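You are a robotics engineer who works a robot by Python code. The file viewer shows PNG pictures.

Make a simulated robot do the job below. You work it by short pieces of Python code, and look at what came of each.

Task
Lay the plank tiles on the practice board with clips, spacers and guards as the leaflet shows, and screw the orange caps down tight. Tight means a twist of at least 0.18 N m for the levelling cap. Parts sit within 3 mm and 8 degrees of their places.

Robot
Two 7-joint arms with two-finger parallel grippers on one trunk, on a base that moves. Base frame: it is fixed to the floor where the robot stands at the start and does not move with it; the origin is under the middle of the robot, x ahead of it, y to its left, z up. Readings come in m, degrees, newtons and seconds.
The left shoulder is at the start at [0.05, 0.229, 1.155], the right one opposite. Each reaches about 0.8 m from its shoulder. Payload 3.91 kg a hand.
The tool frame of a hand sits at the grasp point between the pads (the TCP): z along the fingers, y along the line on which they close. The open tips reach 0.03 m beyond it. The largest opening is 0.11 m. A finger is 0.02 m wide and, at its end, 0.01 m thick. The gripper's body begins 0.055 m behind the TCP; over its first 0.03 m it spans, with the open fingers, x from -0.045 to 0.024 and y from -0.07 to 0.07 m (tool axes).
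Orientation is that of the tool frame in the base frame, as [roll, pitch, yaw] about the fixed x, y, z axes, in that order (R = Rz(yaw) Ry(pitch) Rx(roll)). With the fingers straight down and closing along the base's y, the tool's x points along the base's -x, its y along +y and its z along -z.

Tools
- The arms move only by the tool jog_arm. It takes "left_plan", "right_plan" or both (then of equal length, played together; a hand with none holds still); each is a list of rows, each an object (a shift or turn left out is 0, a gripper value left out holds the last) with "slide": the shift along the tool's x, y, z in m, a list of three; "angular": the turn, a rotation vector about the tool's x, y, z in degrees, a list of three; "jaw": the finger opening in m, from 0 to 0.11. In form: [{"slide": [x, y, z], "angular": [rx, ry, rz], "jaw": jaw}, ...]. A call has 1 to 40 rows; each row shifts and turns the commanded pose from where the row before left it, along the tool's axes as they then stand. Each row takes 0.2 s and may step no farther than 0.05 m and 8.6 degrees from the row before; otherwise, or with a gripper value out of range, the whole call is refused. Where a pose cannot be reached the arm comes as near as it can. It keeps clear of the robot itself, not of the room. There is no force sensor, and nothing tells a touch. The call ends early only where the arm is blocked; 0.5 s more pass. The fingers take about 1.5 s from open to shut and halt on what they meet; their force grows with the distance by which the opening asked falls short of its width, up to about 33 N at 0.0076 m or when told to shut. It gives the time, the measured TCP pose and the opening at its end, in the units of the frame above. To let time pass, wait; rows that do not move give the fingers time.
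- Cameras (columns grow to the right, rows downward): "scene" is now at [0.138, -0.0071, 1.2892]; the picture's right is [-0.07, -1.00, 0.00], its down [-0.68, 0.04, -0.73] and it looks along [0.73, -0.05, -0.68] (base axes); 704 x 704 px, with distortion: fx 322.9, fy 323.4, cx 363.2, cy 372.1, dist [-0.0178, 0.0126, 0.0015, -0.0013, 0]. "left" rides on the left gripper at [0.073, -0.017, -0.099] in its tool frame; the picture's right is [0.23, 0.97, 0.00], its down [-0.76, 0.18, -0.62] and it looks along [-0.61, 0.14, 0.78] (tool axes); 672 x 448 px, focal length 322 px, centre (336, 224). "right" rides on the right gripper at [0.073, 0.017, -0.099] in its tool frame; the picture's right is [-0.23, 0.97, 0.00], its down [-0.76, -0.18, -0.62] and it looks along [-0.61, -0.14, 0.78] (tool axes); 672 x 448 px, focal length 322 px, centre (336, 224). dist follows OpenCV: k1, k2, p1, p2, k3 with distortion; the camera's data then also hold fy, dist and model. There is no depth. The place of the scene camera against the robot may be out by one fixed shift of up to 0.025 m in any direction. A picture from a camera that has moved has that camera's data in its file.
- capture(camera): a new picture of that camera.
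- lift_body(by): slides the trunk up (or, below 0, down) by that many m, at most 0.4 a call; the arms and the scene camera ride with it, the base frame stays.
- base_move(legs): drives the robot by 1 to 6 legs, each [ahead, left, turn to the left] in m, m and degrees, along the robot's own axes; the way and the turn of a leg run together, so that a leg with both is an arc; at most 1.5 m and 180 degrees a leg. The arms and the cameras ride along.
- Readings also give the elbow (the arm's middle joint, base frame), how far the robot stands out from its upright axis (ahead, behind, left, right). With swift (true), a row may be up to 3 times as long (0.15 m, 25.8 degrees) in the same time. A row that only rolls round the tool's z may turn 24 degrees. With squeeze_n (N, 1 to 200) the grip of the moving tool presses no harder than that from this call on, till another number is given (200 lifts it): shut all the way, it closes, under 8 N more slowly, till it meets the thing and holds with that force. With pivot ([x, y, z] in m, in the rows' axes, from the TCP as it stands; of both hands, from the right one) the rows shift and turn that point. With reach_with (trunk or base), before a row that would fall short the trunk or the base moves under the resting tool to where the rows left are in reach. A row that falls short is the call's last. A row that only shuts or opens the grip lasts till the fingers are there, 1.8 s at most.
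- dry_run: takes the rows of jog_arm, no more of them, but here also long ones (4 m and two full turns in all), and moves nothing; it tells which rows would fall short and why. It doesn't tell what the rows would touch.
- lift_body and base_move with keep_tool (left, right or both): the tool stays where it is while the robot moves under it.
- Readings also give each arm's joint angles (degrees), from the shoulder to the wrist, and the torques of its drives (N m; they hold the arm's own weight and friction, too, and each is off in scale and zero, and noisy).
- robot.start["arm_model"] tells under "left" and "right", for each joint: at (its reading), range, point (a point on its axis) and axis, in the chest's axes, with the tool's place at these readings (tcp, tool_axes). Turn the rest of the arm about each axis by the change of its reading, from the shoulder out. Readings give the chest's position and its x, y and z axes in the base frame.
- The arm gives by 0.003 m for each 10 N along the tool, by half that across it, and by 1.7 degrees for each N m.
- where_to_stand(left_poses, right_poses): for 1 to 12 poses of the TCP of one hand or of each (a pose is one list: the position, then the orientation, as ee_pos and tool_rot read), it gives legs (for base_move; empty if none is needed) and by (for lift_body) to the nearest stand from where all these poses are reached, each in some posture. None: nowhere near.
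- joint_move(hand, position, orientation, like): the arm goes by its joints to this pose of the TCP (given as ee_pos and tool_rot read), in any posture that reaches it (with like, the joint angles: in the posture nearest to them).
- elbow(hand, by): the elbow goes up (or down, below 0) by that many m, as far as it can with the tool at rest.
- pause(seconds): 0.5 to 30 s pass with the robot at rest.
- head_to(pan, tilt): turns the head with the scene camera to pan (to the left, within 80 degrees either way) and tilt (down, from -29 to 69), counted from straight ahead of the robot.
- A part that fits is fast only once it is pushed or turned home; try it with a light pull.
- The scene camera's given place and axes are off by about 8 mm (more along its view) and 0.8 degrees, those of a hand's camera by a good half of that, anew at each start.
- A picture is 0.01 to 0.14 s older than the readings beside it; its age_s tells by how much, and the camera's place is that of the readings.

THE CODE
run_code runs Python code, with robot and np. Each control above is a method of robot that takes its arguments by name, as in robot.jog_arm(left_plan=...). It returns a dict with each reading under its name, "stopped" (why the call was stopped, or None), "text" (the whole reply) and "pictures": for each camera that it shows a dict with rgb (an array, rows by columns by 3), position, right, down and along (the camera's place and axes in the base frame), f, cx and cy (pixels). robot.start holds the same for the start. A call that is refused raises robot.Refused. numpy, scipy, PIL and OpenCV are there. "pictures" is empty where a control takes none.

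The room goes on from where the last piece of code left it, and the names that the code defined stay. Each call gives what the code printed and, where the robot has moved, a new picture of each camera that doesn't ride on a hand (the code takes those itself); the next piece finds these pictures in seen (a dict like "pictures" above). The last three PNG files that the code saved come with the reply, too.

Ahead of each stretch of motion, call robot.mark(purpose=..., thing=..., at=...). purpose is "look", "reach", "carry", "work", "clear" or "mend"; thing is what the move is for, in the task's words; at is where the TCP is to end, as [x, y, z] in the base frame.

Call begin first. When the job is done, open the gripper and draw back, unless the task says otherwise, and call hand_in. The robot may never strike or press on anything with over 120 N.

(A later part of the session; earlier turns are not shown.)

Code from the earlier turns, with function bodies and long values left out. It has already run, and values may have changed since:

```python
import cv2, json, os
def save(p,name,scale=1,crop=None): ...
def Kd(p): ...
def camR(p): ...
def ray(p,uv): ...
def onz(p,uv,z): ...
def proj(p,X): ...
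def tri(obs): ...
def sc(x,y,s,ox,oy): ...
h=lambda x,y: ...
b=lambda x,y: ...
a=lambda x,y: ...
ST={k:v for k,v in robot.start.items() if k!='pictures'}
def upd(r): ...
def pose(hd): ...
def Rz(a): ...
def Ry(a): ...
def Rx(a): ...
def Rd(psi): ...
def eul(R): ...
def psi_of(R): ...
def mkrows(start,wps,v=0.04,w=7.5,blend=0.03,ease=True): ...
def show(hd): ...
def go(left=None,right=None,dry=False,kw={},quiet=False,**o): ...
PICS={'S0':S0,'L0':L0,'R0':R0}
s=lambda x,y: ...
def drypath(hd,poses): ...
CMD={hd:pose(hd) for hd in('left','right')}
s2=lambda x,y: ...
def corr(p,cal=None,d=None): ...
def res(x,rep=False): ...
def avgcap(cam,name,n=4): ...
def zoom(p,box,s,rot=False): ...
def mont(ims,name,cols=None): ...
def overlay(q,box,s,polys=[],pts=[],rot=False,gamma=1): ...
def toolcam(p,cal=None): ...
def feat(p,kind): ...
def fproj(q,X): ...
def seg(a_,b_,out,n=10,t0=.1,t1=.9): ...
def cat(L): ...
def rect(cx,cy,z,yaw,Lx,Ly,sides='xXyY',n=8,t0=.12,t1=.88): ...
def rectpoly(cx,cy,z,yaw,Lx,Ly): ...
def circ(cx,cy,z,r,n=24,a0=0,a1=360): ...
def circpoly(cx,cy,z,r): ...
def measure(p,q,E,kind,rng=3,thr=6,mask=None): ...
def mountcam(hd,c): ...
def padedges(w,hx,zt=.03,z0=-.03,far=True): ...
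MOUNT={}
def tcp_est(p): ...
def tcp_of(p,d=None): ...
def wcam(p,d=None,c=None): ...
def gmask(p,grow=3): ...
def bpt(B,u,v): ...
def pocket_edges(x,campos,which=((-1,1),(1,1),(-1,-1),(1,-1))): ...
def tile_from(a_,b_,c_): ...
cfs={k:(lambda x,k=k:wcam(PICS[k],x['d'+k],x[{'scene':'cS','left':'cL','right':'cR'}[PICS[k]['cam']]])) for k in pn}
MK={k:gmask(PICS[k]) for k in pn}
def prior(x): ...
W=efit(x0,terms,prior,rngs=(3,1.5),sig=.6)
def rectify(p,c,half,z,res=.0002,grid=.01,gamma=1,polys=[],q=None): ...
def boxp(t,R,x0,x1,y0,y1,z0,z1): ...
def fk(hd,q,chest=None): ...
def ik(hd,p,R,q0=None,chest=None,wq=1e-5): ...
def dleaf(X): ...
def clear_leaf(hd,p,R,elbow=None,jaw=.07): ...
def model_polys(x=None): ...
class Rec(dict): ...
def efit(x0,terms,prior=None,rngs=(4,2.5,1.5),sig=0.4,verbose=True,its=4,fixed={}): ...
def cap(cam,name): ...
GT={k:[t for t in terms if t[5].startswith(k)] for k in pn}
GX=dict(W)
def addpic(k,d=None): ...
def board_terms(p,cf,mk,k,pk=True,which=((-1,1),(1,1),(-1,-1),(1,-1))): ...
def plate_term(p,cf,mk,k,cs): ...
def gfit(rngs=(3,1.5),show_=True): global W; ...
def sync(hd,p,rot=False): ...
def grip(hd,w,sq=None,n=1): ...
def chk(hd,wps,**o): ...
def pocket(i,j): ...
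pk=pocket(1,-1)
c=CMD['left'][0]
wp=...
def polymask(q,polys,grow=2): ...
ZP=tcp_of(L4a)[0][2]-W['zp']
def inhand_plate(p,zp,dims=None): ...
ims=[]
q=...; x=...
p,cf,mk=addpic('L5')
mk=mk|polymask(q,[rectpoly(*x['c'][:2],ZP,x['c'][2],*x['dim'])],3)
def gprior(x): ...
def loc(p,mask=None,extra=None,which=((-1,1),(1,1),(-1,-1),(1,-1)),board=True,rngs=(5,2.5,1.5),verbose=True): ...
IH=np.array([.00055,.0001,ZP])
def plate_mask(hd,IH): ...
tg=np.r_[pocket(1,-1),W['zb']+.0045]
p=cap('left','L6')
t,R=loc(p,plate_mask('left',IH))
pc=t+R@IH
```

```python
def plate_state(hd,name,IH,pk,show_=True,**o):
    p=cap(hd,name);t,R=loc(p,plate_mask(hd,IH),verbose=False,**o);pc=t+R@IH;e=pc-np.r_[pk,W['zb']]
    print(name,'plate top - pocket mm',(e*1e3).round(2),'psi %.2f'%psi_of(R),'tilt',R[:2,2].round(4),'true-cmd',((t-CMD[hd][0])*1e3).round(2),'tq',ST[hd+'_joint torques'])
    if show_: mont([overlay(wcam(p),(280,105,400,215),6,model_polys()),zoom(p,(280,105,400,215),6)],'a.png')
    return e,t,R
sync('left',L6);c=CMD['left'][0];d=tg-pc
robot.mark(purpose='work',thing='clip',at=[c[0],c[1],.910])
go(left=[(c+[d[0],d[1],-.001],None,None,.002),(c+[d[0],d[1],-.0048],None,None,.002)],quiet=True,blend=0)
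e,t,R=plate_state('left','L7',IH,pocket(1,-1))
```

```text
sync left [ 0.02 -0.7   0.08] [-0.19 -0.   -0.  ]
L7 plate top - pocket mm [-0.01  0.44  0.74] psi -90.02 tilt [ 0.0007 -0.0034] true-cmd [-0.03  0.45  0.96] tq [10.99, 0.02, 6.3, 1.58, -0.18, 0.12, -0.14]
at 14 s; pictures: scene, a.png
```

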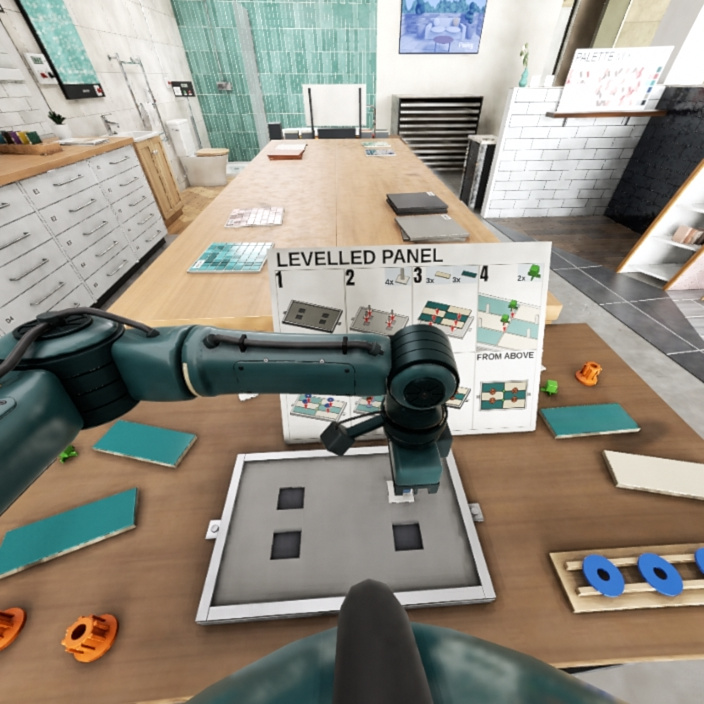

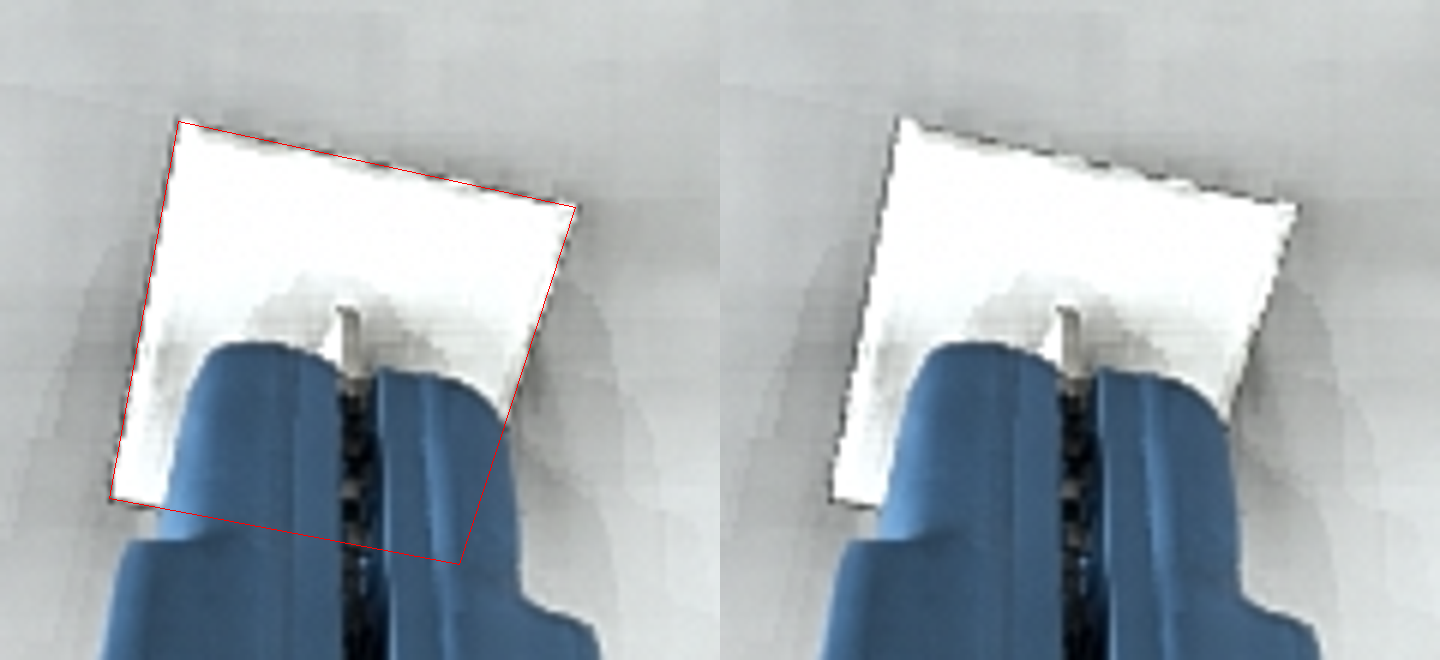

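```python
c=CMD['left'][0]
go(left=[(c+[0,-.0003,-.004],None,None,.002)],quiet=True,blend=0)
e,t,R=plate_state('left','L8',IH,pocket(1,-1));x,q=inhand_plate(L8,ZP)
```

```text
L8 plate top - pocket mm [ 0.28  0.46 -0.99] psi -89.99 tilt [ 0.0017 -0.0008] true-cmd [0.2  0.64 3.23] tq [9.04, 0.12, 4.41, 1.21, -0.34, 0.36, -0.14]
fit 0:63/0.11
in hand [-0.0291  0.1003  0.0003] [33.8757 30.8785]
at 15 s; pictures: scene, a.png
```

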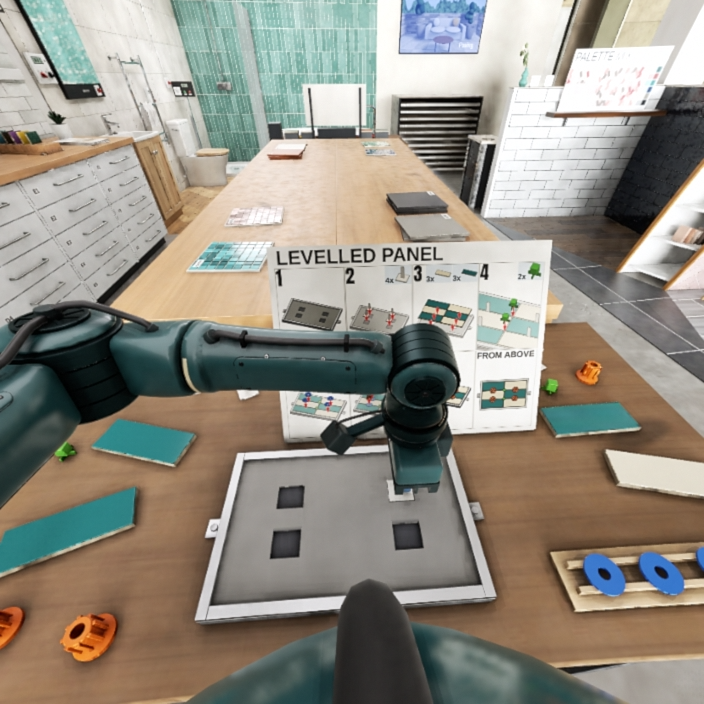

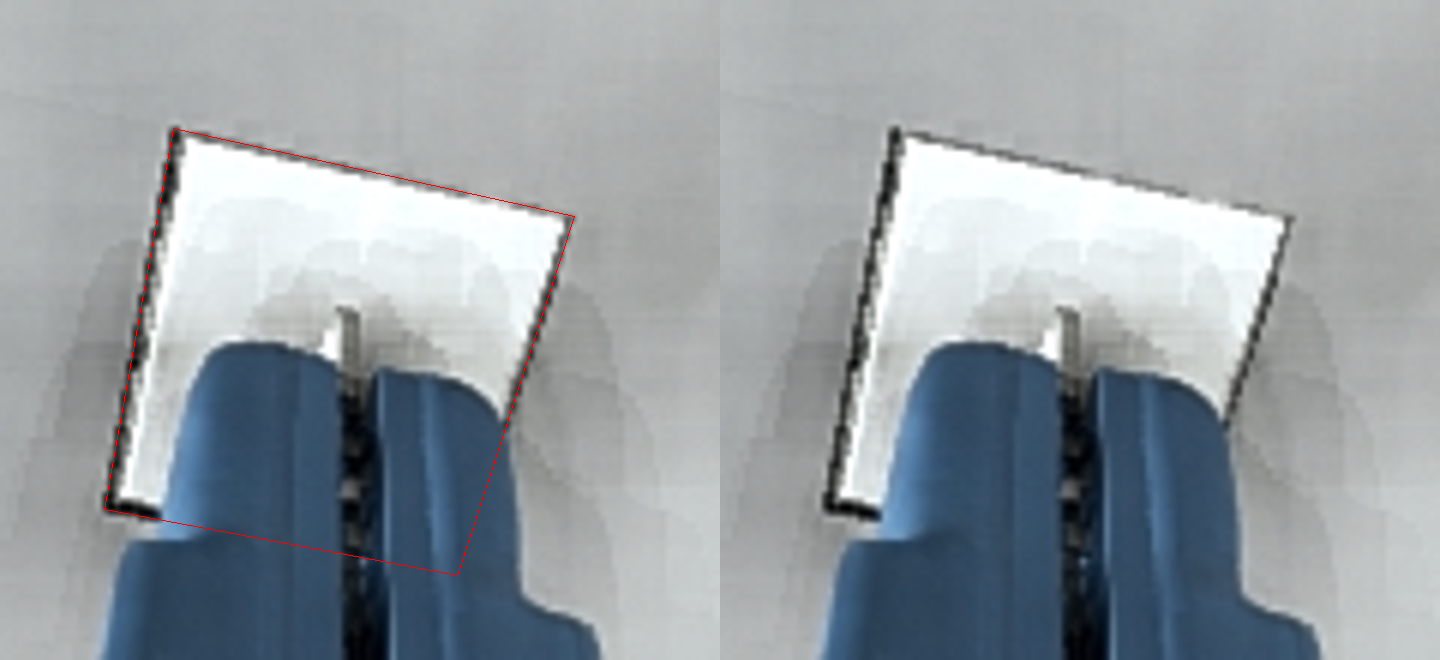

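```python
c=CMD['left'][0];zs=t[2]
go(left=[(c+[0,0,-.003],None,None,.002)],quiet=True)
e,t,R=plate_state('left','L9',IH,pocket(1,-1),False);zs=t[2]
go(left=[([c[0],c[1],zs+.002],None,None,.004)],quiet=True)
e,t,R=plate_state('left','L10',IH,pocket(1,-1))
mont([zoom(L9,(280,105,400,215),6),zoom(L10,(280,105,400,215),6)],'a.png')
```

```text
L9 plate top - pocket mm [ 0.32  0.43 -1.03] psi -90.01 tilt [ 0.0027 -0.0025] true-cmd [0.2  0.69 6.19] tq [6.58, -0.35, 2.43, 0.43, -0.44, 0.5, -0.15]
L10 plate top - pocket mm [0.38 0.48 1.38] psi -89.98 tilt [ 0.0005 -0.003 ] true-cmd [0.35 0.77 0.41] tq [11.64, 0.18, 6.53, 1.75, -0.14, 0.07, -0.11]
at 17 s; pictures: scene, a.png
```

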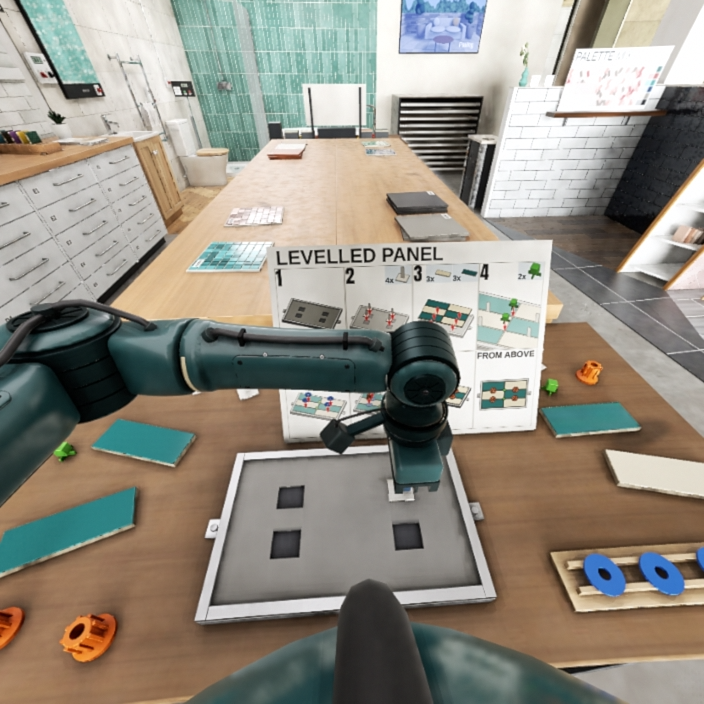

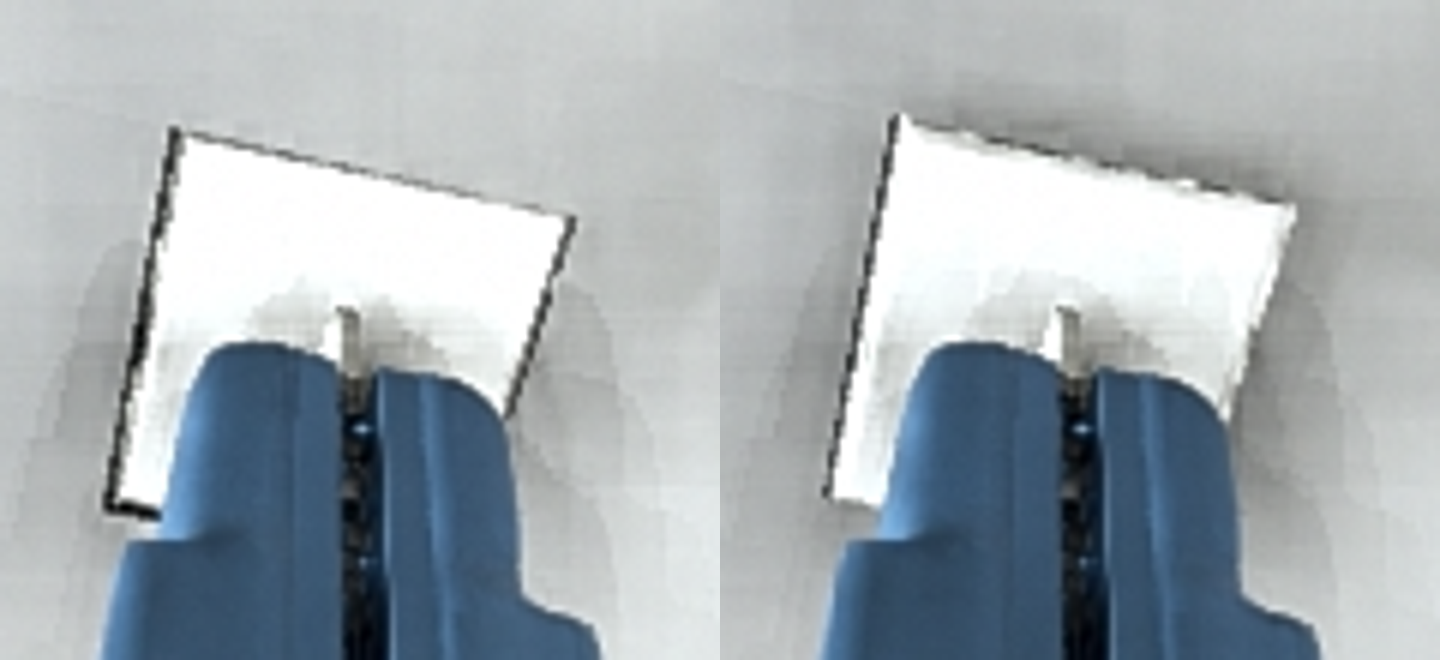

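```python
c=CMD['left'][0]+[-.0003,-.0003,0]
go(left=[([c[0],c[1],zs+.006],None,None,.004),([c[0],c[1],zs-.001],None,None,.003),([c[0],c[1],zs-.012],None,None,.004)],quiet=True,blend=0)
e,t,R=plate_state('left','L11',IH,pocket(1,-1),False)
go(left=[([c[0],c[1],zs+.0012],None,None,.005)],quiet=True)
e,t,R=plate_state('left','L12',IH,pocket(1,-1))
mont([zoom(L11,(280,105,400,215),6),zoom(L12,(280,105,400,215),6)],'a.png')
```

```text
L11 plate top - pocket mm [-0.24  0.36 -1.15] psi -90.02 tilt [ 0.0034 -0.0022] true-cmd [-0.1   0.91 11.87] tq [3.4, -0.63, -0.37, 0.0, -0.47, 0.95, -0.15]
L12 plate top - pocket mm [-0.4  -0.38  0.42] psi -89.98 tilt [-0.0001 -0.0026] true-cmd [-0.09  0.19  0.25] tq [11.59, 0.08, 6.7, 1.85, -0.08, 0.12, -0.08]
at 20 s; pictures: scene, a.png
```

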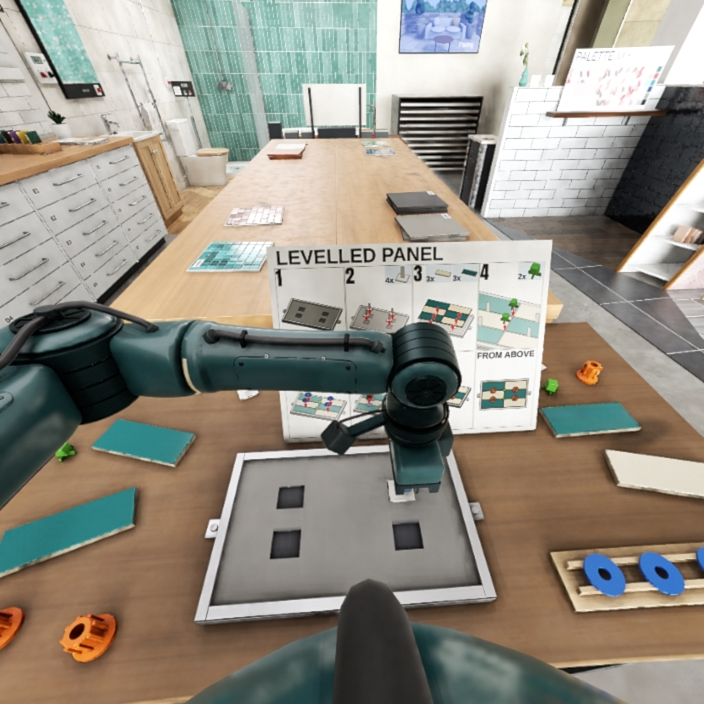

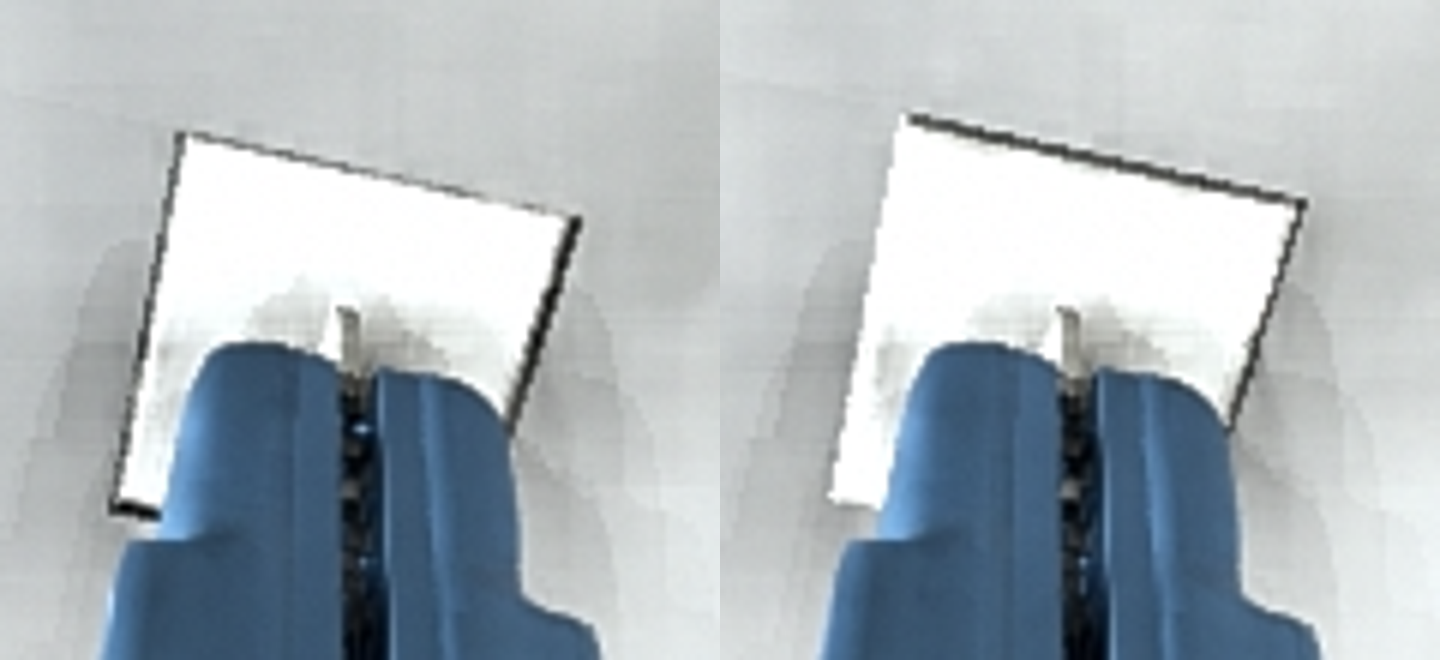

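```python
c=CMD['left'][0]+[.0003,.0002,0]
go(left=[([c[0],c[1],zs-.0012],None,None,.005)],quiet=True)
robot.mark(purpose='clear',thing='clip',at=[c[0],c[1],.96])
grip('left',.022)
p=cap('left','L13');t,R=loc(p,plate_mask('left',IH));overlay(wcam(p),(280,105,400,235),6,model_polys()).save('b.png')
cc=W['cC']
wp=[([c[0],c[1],.965],None,None,.03),([.63,.07,.975],Rd(-78),.04),([.72,.115,.965],Rd(-68),None),([cc[0],cc[1]+.004,.945],Rd(cc[2]-90),None)]
if chk('left',wp)>.012:
    robot.mark(purpose='reach',thing='clip',at=[cc[0],cc[1],.898])
    go(left=wp);p=cap('left','L14')
    overlay(wcam(p),(0,0,672,448),2,[rectpoly(*W[k][:2],W['zp'],W[k][2],*W['plate']) for k in('cA','cC')]).save('a.png')
```

```text
left jaw 0.0223 t 21.2
fit out:13/0.21 in:21/0.19 pk:20/0.55
d [ 0.8133  0.3681 -0.0185 -0.3757  0.2822  0.002 ] sd [0.0954 0.1142 0.0754 0.9434 0.9711 0.9082]
left 14 rows; leaflet clearance 0.021, ik err 0.0000 q end [ 85.  31. -86.  71.  86. -90. -26.]
left p [0.8012 0.0998 0.9453] psi -65.0 tiltvec [-0.002 -0.003] err mm [ 1.1 -0.2  0.3] rot err [-0.2  0.1  0.2] jaw 0.0403 
   q [83.7, 31.0, -83.9, 70.1, 84.2, -90.9, -26.5] tq [14.51, 0.2, 6.18, 1.27, -0.04, 0.04, -0.08] elbow [0.5552, 0.2747, 1.1304]
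t 24.6 chest [0.2302, -0.1013, 1.1607]
at 25 s; pictures: scene, b.png, a.png
```

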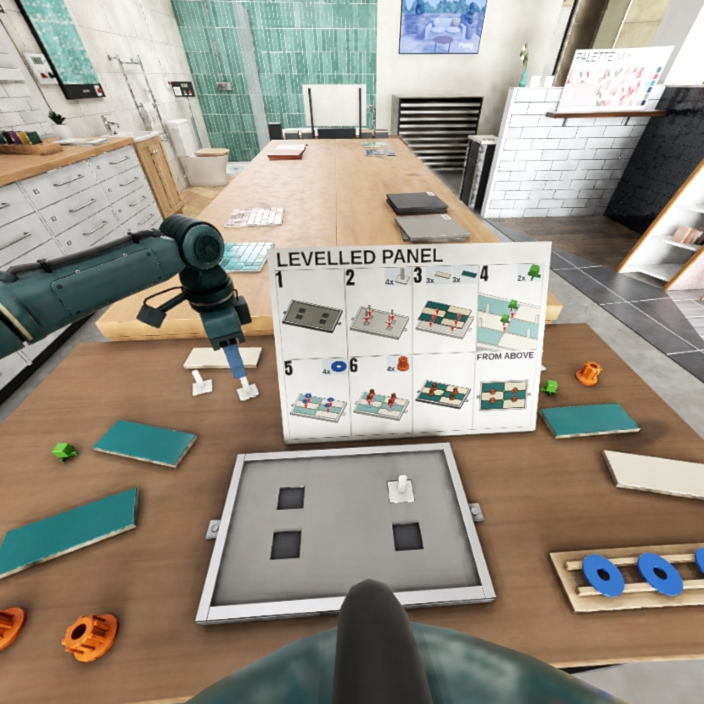

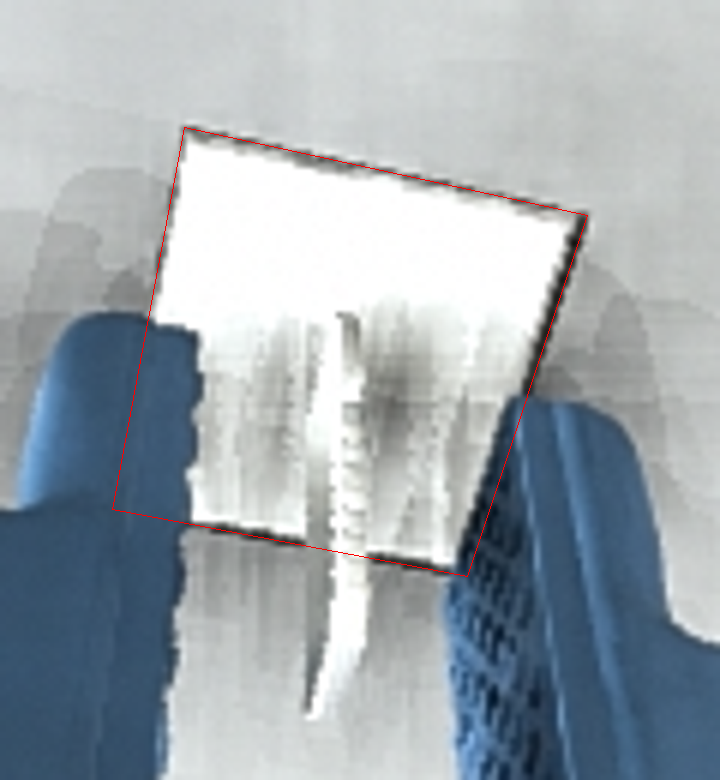

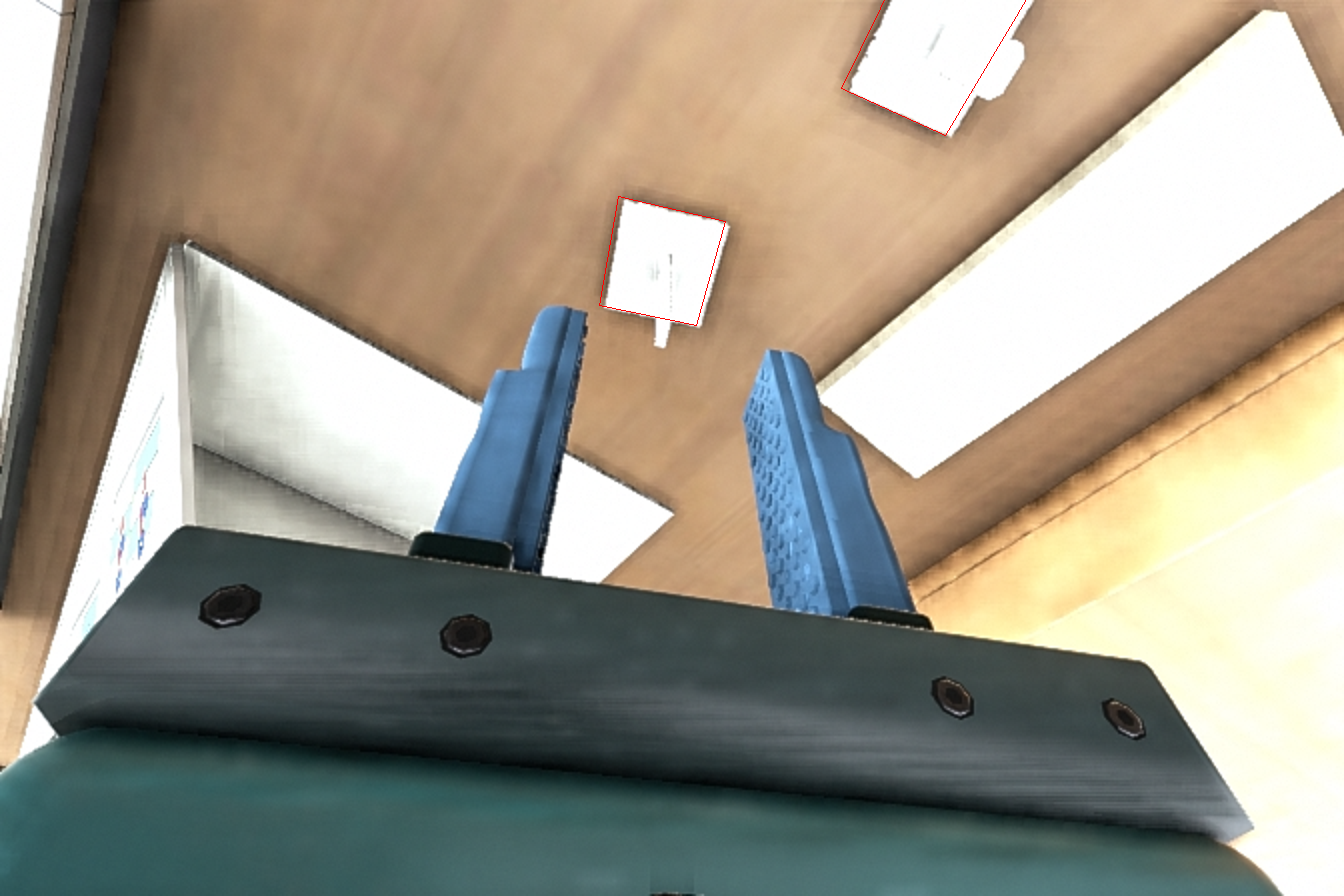

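```python
p,cf,mk=addpic('L14')
q=wcam(L2);cs=[onz(q,h(*u),W['zt']) for u in((420,466),(620,500),(606,554),(418,520))];print(cs)
m=np.mean(cs,0);d=cs[1]-cs[0]+cs[2]-cs[3];GX['tC']=np.array([m[0],m[1],np.degrees(np.arctan2(-d[0],d[1]))]);print(GX['tC'])
def cream_edges(x,k,cp,th=.008,n=10):
    R=Rz(x[k][2]);rel=R.T@(cp-np.r_[x[k][:2],0]);L=[]
    for s_ in'xXyY':
        sg=1 if s_.isupper() else -1;i=0 if s_ in'xX' else 1
        if sg*rel[i]<(.029,.075)[i]: L.append(rect(*x[k][:2],x['zt'],x[k][2],*x['tdim'],s_,n))
    return cat(L)
GT['L14']=[plate_term(p,cf,mk,'L14',('cA','cC'))]
for k in('L14','L2','S2'):
    cp=np.array(PICS[k]['position']);GT[k].append((PICS[k],cfs[k],lambda x,cp=cp:cream_edges(x,'tC',cp),'B',MK[k],k+'tC'))
gfit(show_=False);print(W['tC'],W['cC'],W['cA'],W['dL14']*1e3,W['zp'],W['zt'])
sync('left',L14);cc=W['cC']
go(left=[([cc[0],cc[1],.898],Rd(cc[2]-90),.018)],v=.025,quiet=True)
grip('left',0);p=cap('left','L15');x,q=inhand_plate(p,ZP)
overlay(q,(285,110,395,210),6,[rectpoly(*x['c'][:2],ZP,x['c'][2],*x['dim'])],[efit.M[0]]).save('b.png')
```

```text
[array([0.8726, 0.0916, 0.8562]), array([0.8739, 0.2405, 0.8562]), array([0.9367, 0.2399, 0.8562]), array([0.9302, 0.0894, 0.8562])]
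[ 0.9034  0.1653 -1.4904]
5.299139499664307
[ 0.9042  0.1656 -2.93  ] [ 0.8005  0.096  24.852 ] [ 0.8194  0.1869 17.3071] [-1.1491 -0.2356 -0.0253 -0.1309 -0.1234 -0.6382] 0.8506648257058808 0.8560820815114009
sync left [-0.28 -0.04  0.3 ] [-0.19  0.17  0.23]
left jaw 0.0013 t 26.4
fit 0:64/0.20
in hand [ 0.5658 -0.0169  0.192 ] [35.6143 32.0298]
at 26 s; pictures: scene, b.png
```

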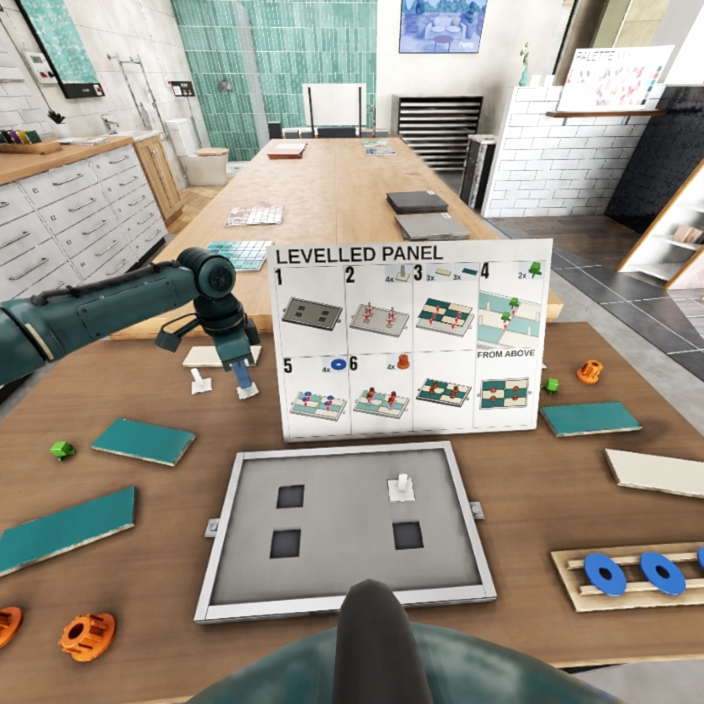

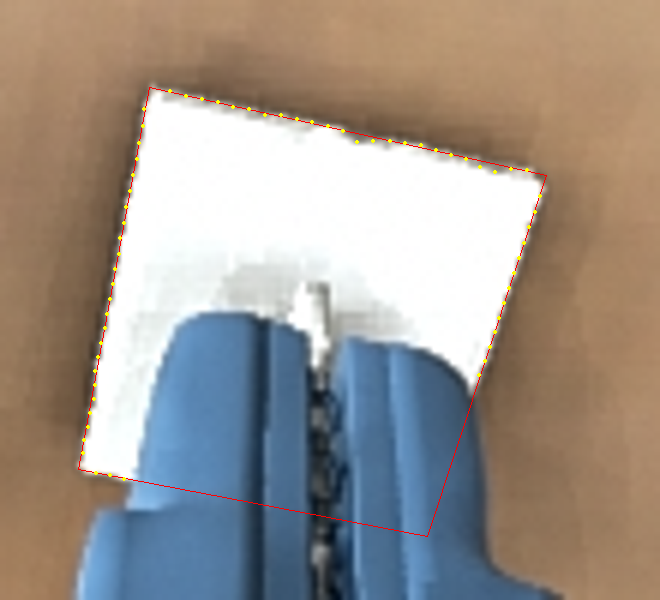

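```python
def clip_carry(hd,IH,pk,via,psi=-90,name='tmp'):
    c=CMD[hd][0];R=Rd(psi);tg=np.r_[pk,W['zb']+.0065]-R@IH
    wp=[([c[0],c[1],.95],None,None,.03)]+via+[([tg[0],tg[1],.955],R,None),(tg,None,None,.018)]
    assert chk(hd,wp)>.012
    robot.mark(purpose='carry',thing='clip',at=(tg-[0,0,.0075]).tolist())
    go(**{hd:wp},quiet=True)
    return plate_state(hd,name,IH,pk)
def clip_seat(hd,IH,pk,e,name='tmp'):
    c=CMD[hd][0]
    go(**{hd:[(c-[e[0],e[1],.002],None,None,.002),(c-e-[0,0,.0028],None,None,.0035)]},quiet=True,blend=0)
    return plate_state(hd,name,IH,pk)
IH=np.array([.00015,0,ZP]);c=CMD['left'][0]
e,t,R=clip_carry('left',IH,pocket(1,1),[([.72,.125,.962],Rd(-72),None),([.63,.07,.962],Rd(-85),None)],name='L16')
```

```text
left 13 rows; leaflet clearance 0.017, ik err 0.0000 q end [ 80.  34. -90. 121.  80. -89.  -3.]
L16 plate top - pocket mm [0.32 0.23 5.89] psi -89.84 tilt [-0.0003 -0.0031] true-cmd [ 0.33  0.37 -0.61] tq [10.17, 0.87, 5.8, 1.53, -0.2, 0.16, -0.16]
at 29 s; pictures: scene, a.png
```

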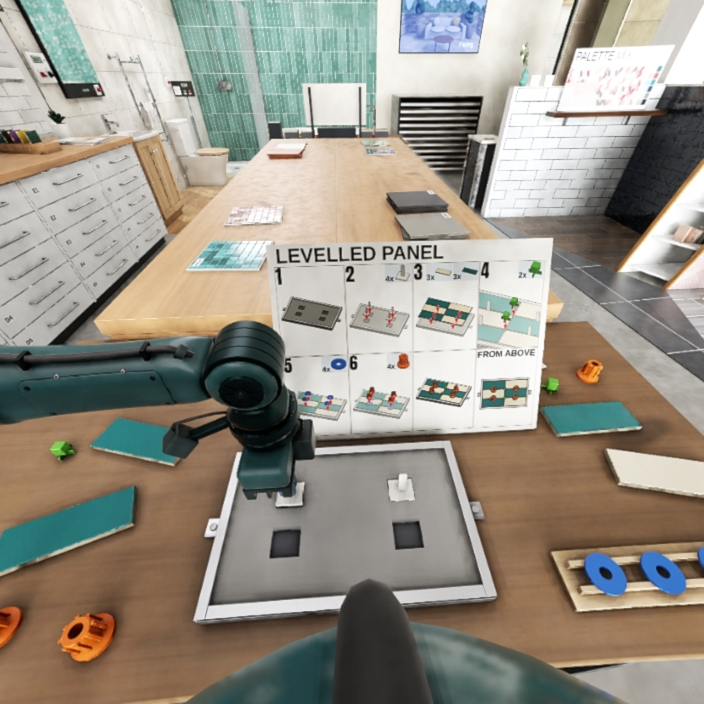

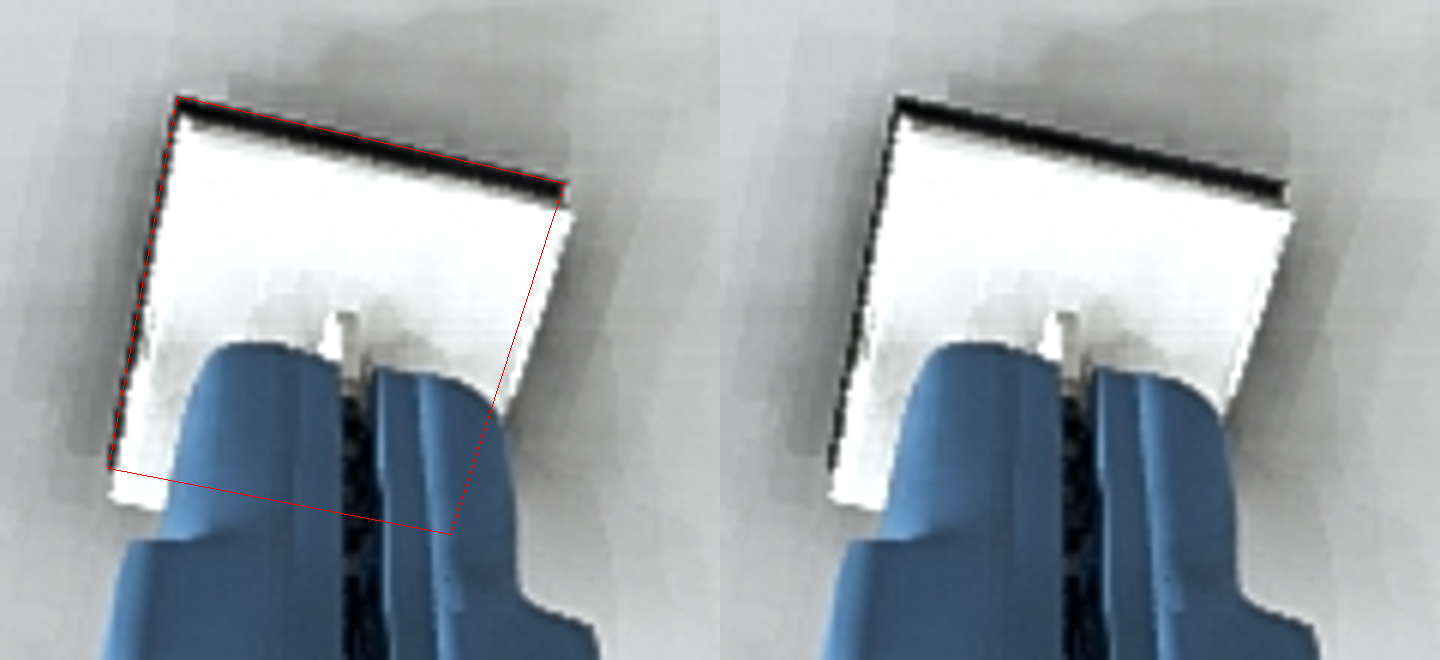

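```python
e,t,R=clip_seat('left',IH,pocket(1,1),e,'L17')
```

```text
L17 plate top - pocket mm [ 0.23  0.17 -0.08] psi -89.86 tilt [ 0.0013 -0.0019] true-cmd [0.49 0.48 2.11] tq [8.29, 0.18, 4.24, 1.05, -0.35, 0.36, -0.1]
at 31 s; pictures: scene, a.png
```

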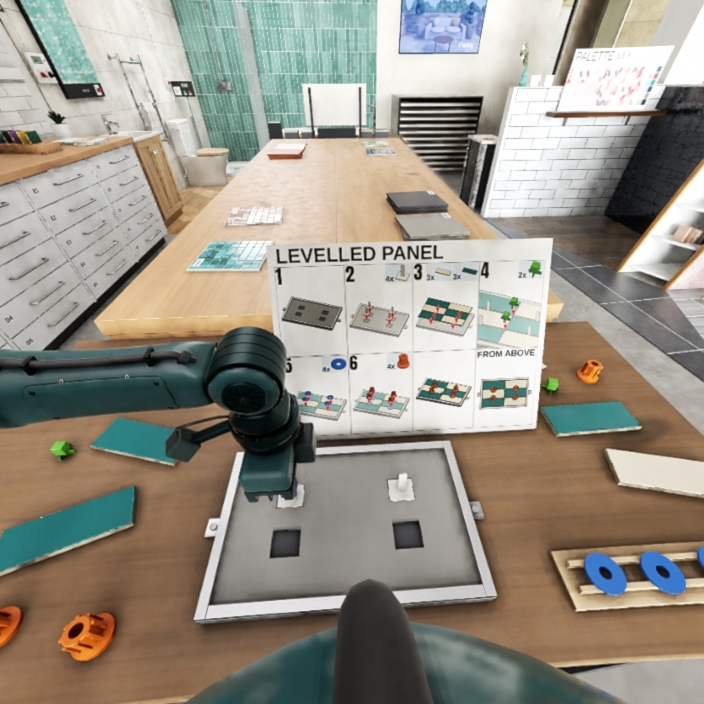

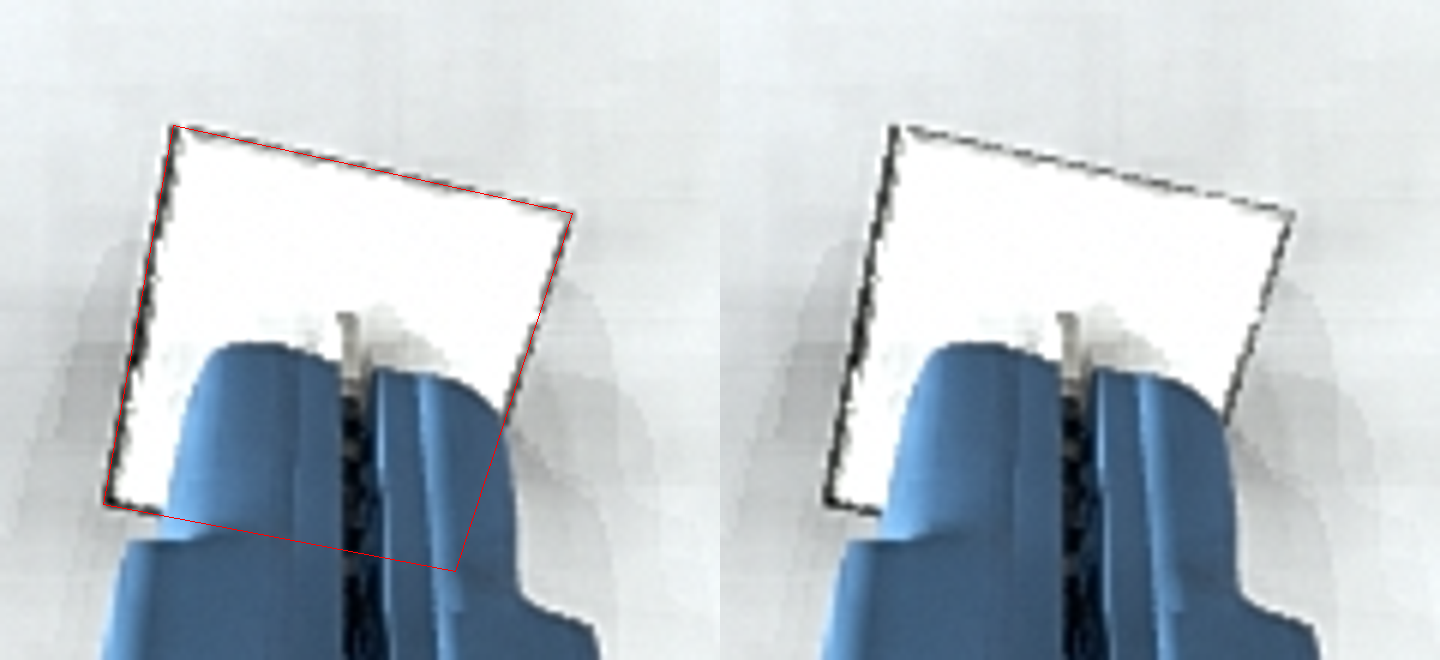

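```python
def psis(p0,a0,p1,a1,jaw=None,n=None):
    n=n or max(1,int(np.ceil(abs(a1-a0)/90)))
    return [(np.array(p0)+(np.array(p1)-p0)*(i+1)/n,Rd(a0+(a1-a0)*(i+1)/n),jaw) for i in range(n)]
q=None
for p,psi in(([.6,-.58,1.1],-60),([.65,-.58,1.08],-130),([.7,-.57,1.05],-200),([.78,-.54,1.0],-250),([.836,-.4794,.945],-250),([.836,-.4794,.898],-250),([.6,-.45,.96],-260),([.518,-.162,.915],-270),([.518,-.162,.915],-180),([.518,-.162,.915],-90),([.61,-.162,.9],-90),([.6926,-.509,.88],-88),([.59,-.566,.88],-103)):
    q,e=ik('right',np.array(p),Rd(psi),q);el=fk('right',q)[2][3];print(p,psi,q.round(0),round(e,4),el,clear_leaf('right',np.array(p),Rd(psi),el))
drypath('right',[([.6,-.58,1.1],Rd(-60)),([.65,-.58,1.08],Rd(-130)),([.7,-.57,1.05],Rd(-200)),([.78,-.54,1.0],Rd(-250)),([.836,-.4794,.945],Rd(-250)),([.836,-.4794,.898],Rd(-250)),([.6,-.45,.96],Rd(-260)),([.518,-.2,.915],Rd(-270))]);
```

```text
[0.6, -0.58, 1.1] -60 [ 112.   85.  -89.   99.  -84.  112. -104.] 0.0 [ 0.3282 -0.6357  1.1742] [0.2   0.256 0.257 0.288]
[0.65, -0.58, 1.08] -130 [109.  77. -92.  90. -86. 107. -37.] 0.0 [ 0.366  -0.6269  1.1831] [0.202 0.16  0.216 0.245]
[0.7, -0.57, 1.05] -200 [105.  69. -94.  81. -86. 100.  32.] 0.0 [ 0.4071 -0.6117  1.1864] [0.126 0.19  0.168 0.195]
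[0.78, -0.54, 1.0] -250 [ 97.  54. -96.  63. -86.  92.  79.] 0.0 [ 0.4808 -0.5667  1.1788] [0.07  0.182 0.095 0.112]
[0.836, -0.4794, 0.945] -250 [ 90.  39. -96.  48. -86.  86.  79.] 0.0 [ 0.5372 -0.5062  1.1551] [0.038 0.125 0.028 0.026]
[0.836, -0.4794, 0.898] -250 [ 86.  38. -97.  46. -86.  81.  78.] 0.0 [ 0.5396 -0.5013  1.1335] [0.047 0.133 0.029 0.024]
[0.6, -0.45, 0.96] -260 [ 92.  79. -93. 120. -90.  89. 121.] 0.0 [ 0.3593 -0.63    1.1568] [0.07  0.187 0.138 0.172]
[0.518, -0.162, 0.915] -270 [  45.   25.  -60.  130. -119.  115.  172.] 0.0248 [ 0.4921 -0.4459  0.9587] [0.114 0.211 0.181 0.169]
[0.518, -0.162, 0.915] -180 [  57.   26.  -71.  130. -112.  111.   96.] 0.0 [ 0.5269 -0.4448  1.0034] [0.154 0.131 0.181 0.161]
[0.518, -0.162, 0.915] -90 [  65.   28.  -78.  130. -107.  104.    8.] 0.0 [ 0.5418 -0.4546  1.0403] [0.114 0.182 0.181 0.169]
[0.61, -0.162, 0.9] -90 [  67.   27.  -78.  112. -108.   99.   -9.] 0.0 [ 0.5466 -0.4532  1.0502] [0.025 0.094 0.094 0.129]
[0.6926, -0.509, 0.88] -88 [  65.   67.  -72.   91. -100.   85.  -69.] 0.0 [ 0.4102 -0.607   1.1021] [0.076 0.022 0.072 0.091]
[0.59, -0.566, 0.88] -103 [ 60.  89. -76. 106. -95.  76. -59.] 0.0 [ 0.3085 -0.6385  1.1467] [0.162 0.118 0.171 0.195]
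right hand would fall short: row 8 (row 8: joint 6, 7 at its end (1 is at the shoulder); short by 0.03 m and 1.0 degrees; another posture of the arm reaches the last pose; with reach_with the robot looks for a place from which the rows are in reach)
at 31 s; pictures: scene
```

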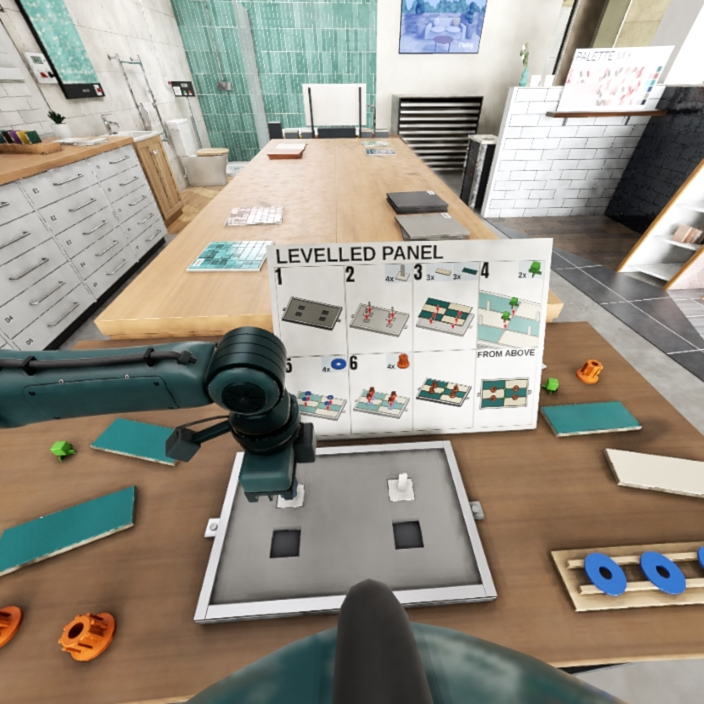

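```python
robot.mark(purpose='clear',thing='clip',at=[.579,-.009,.965])
grip('left',.022)
c=CMD['left'][0];cc=W['cA']
wl=[([c[0],c[1],.968],None,None,.025),([.66,.11,.972],Rd(-82),.04,.03),([cc[0],cc[1],.945],Rd(cc[2]-90),None,.03)]
wr=psis(CMD['right'][0],0,[.80,-.535,1.03],-250,.04)
assert chk('left',wl,w=14)>.012 and chk('right',wr,w=14)>.012
robot.mark(purpose='reach',thing='clip',at=[cc[0],cc[1],.898])
go(left=wl,right=wr,w=14,kw={'swift':True})
p=cap('left','L18');overlay(wcam(p),(0,0,672,330),2,[rectpoly(*W[k][:2],W['zp'],W[k][2],*W['plate']) for k in('cA',)]+[rectpoly(*W['tC'][:2],W['zt'],W['tC'][2],*W['tdim'])]).save('a.png')
p=cap('right','R3');overlay(wcam(p),(0,0,672,448),2,[rectpoly(*W[k][:2],W['zp'],W[k][2],*W['plate']) for k in('cD',)]).save('b.png')
```

```text
left jaw 0.0219 t 31.2
left 15 rows; leaflet clearance 0.061, ik err 0.0000 q end [ 85.  37. -85.  63.  86. -90. -47.]
right 19 rows; leaflet clearance 0.061, ik err 0.0000 q end [101.  48. -98.  54. -84.  94.  76.]
left p [0.8204 0.1857 0.9443] psi -72.8 tiltvec [ 0.001 -0.002] err mm [ 1.  -1.2 -0.7] rot err [-0.1 -0.  -0.1] jaw 0.0403 
   q [85.2, 36.5, -85.0, 62.3, 85.6, -89.9, -47.4] tq [14.88, 1.03, 5.56, 1.08, -0.14, 0.1, -0.14] elbow [0.5389, 0.2993, 1.1371]
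right p [ 0.801  -0.5352  1.0316] psi 109.7 tiltvec [-0.002 -0.001] err mm [ 1.  -0.2  1.6] rot err [-0.   0.1 -0.3] jaw 0.0398 
   q [100.3, 48.2, -96.5, 54.2, -85.1, 95.0, 76.3] tq [19.85, -1.56, 5.59, -0.57, -0.08, -0.03, 0.0] elbow [0.4981, -0.5481, 1.1957]
t 35.5 chest [0.2319, -0.1002, 1.1554]
at 35 s; pictures: scene, a.png, b.png
```

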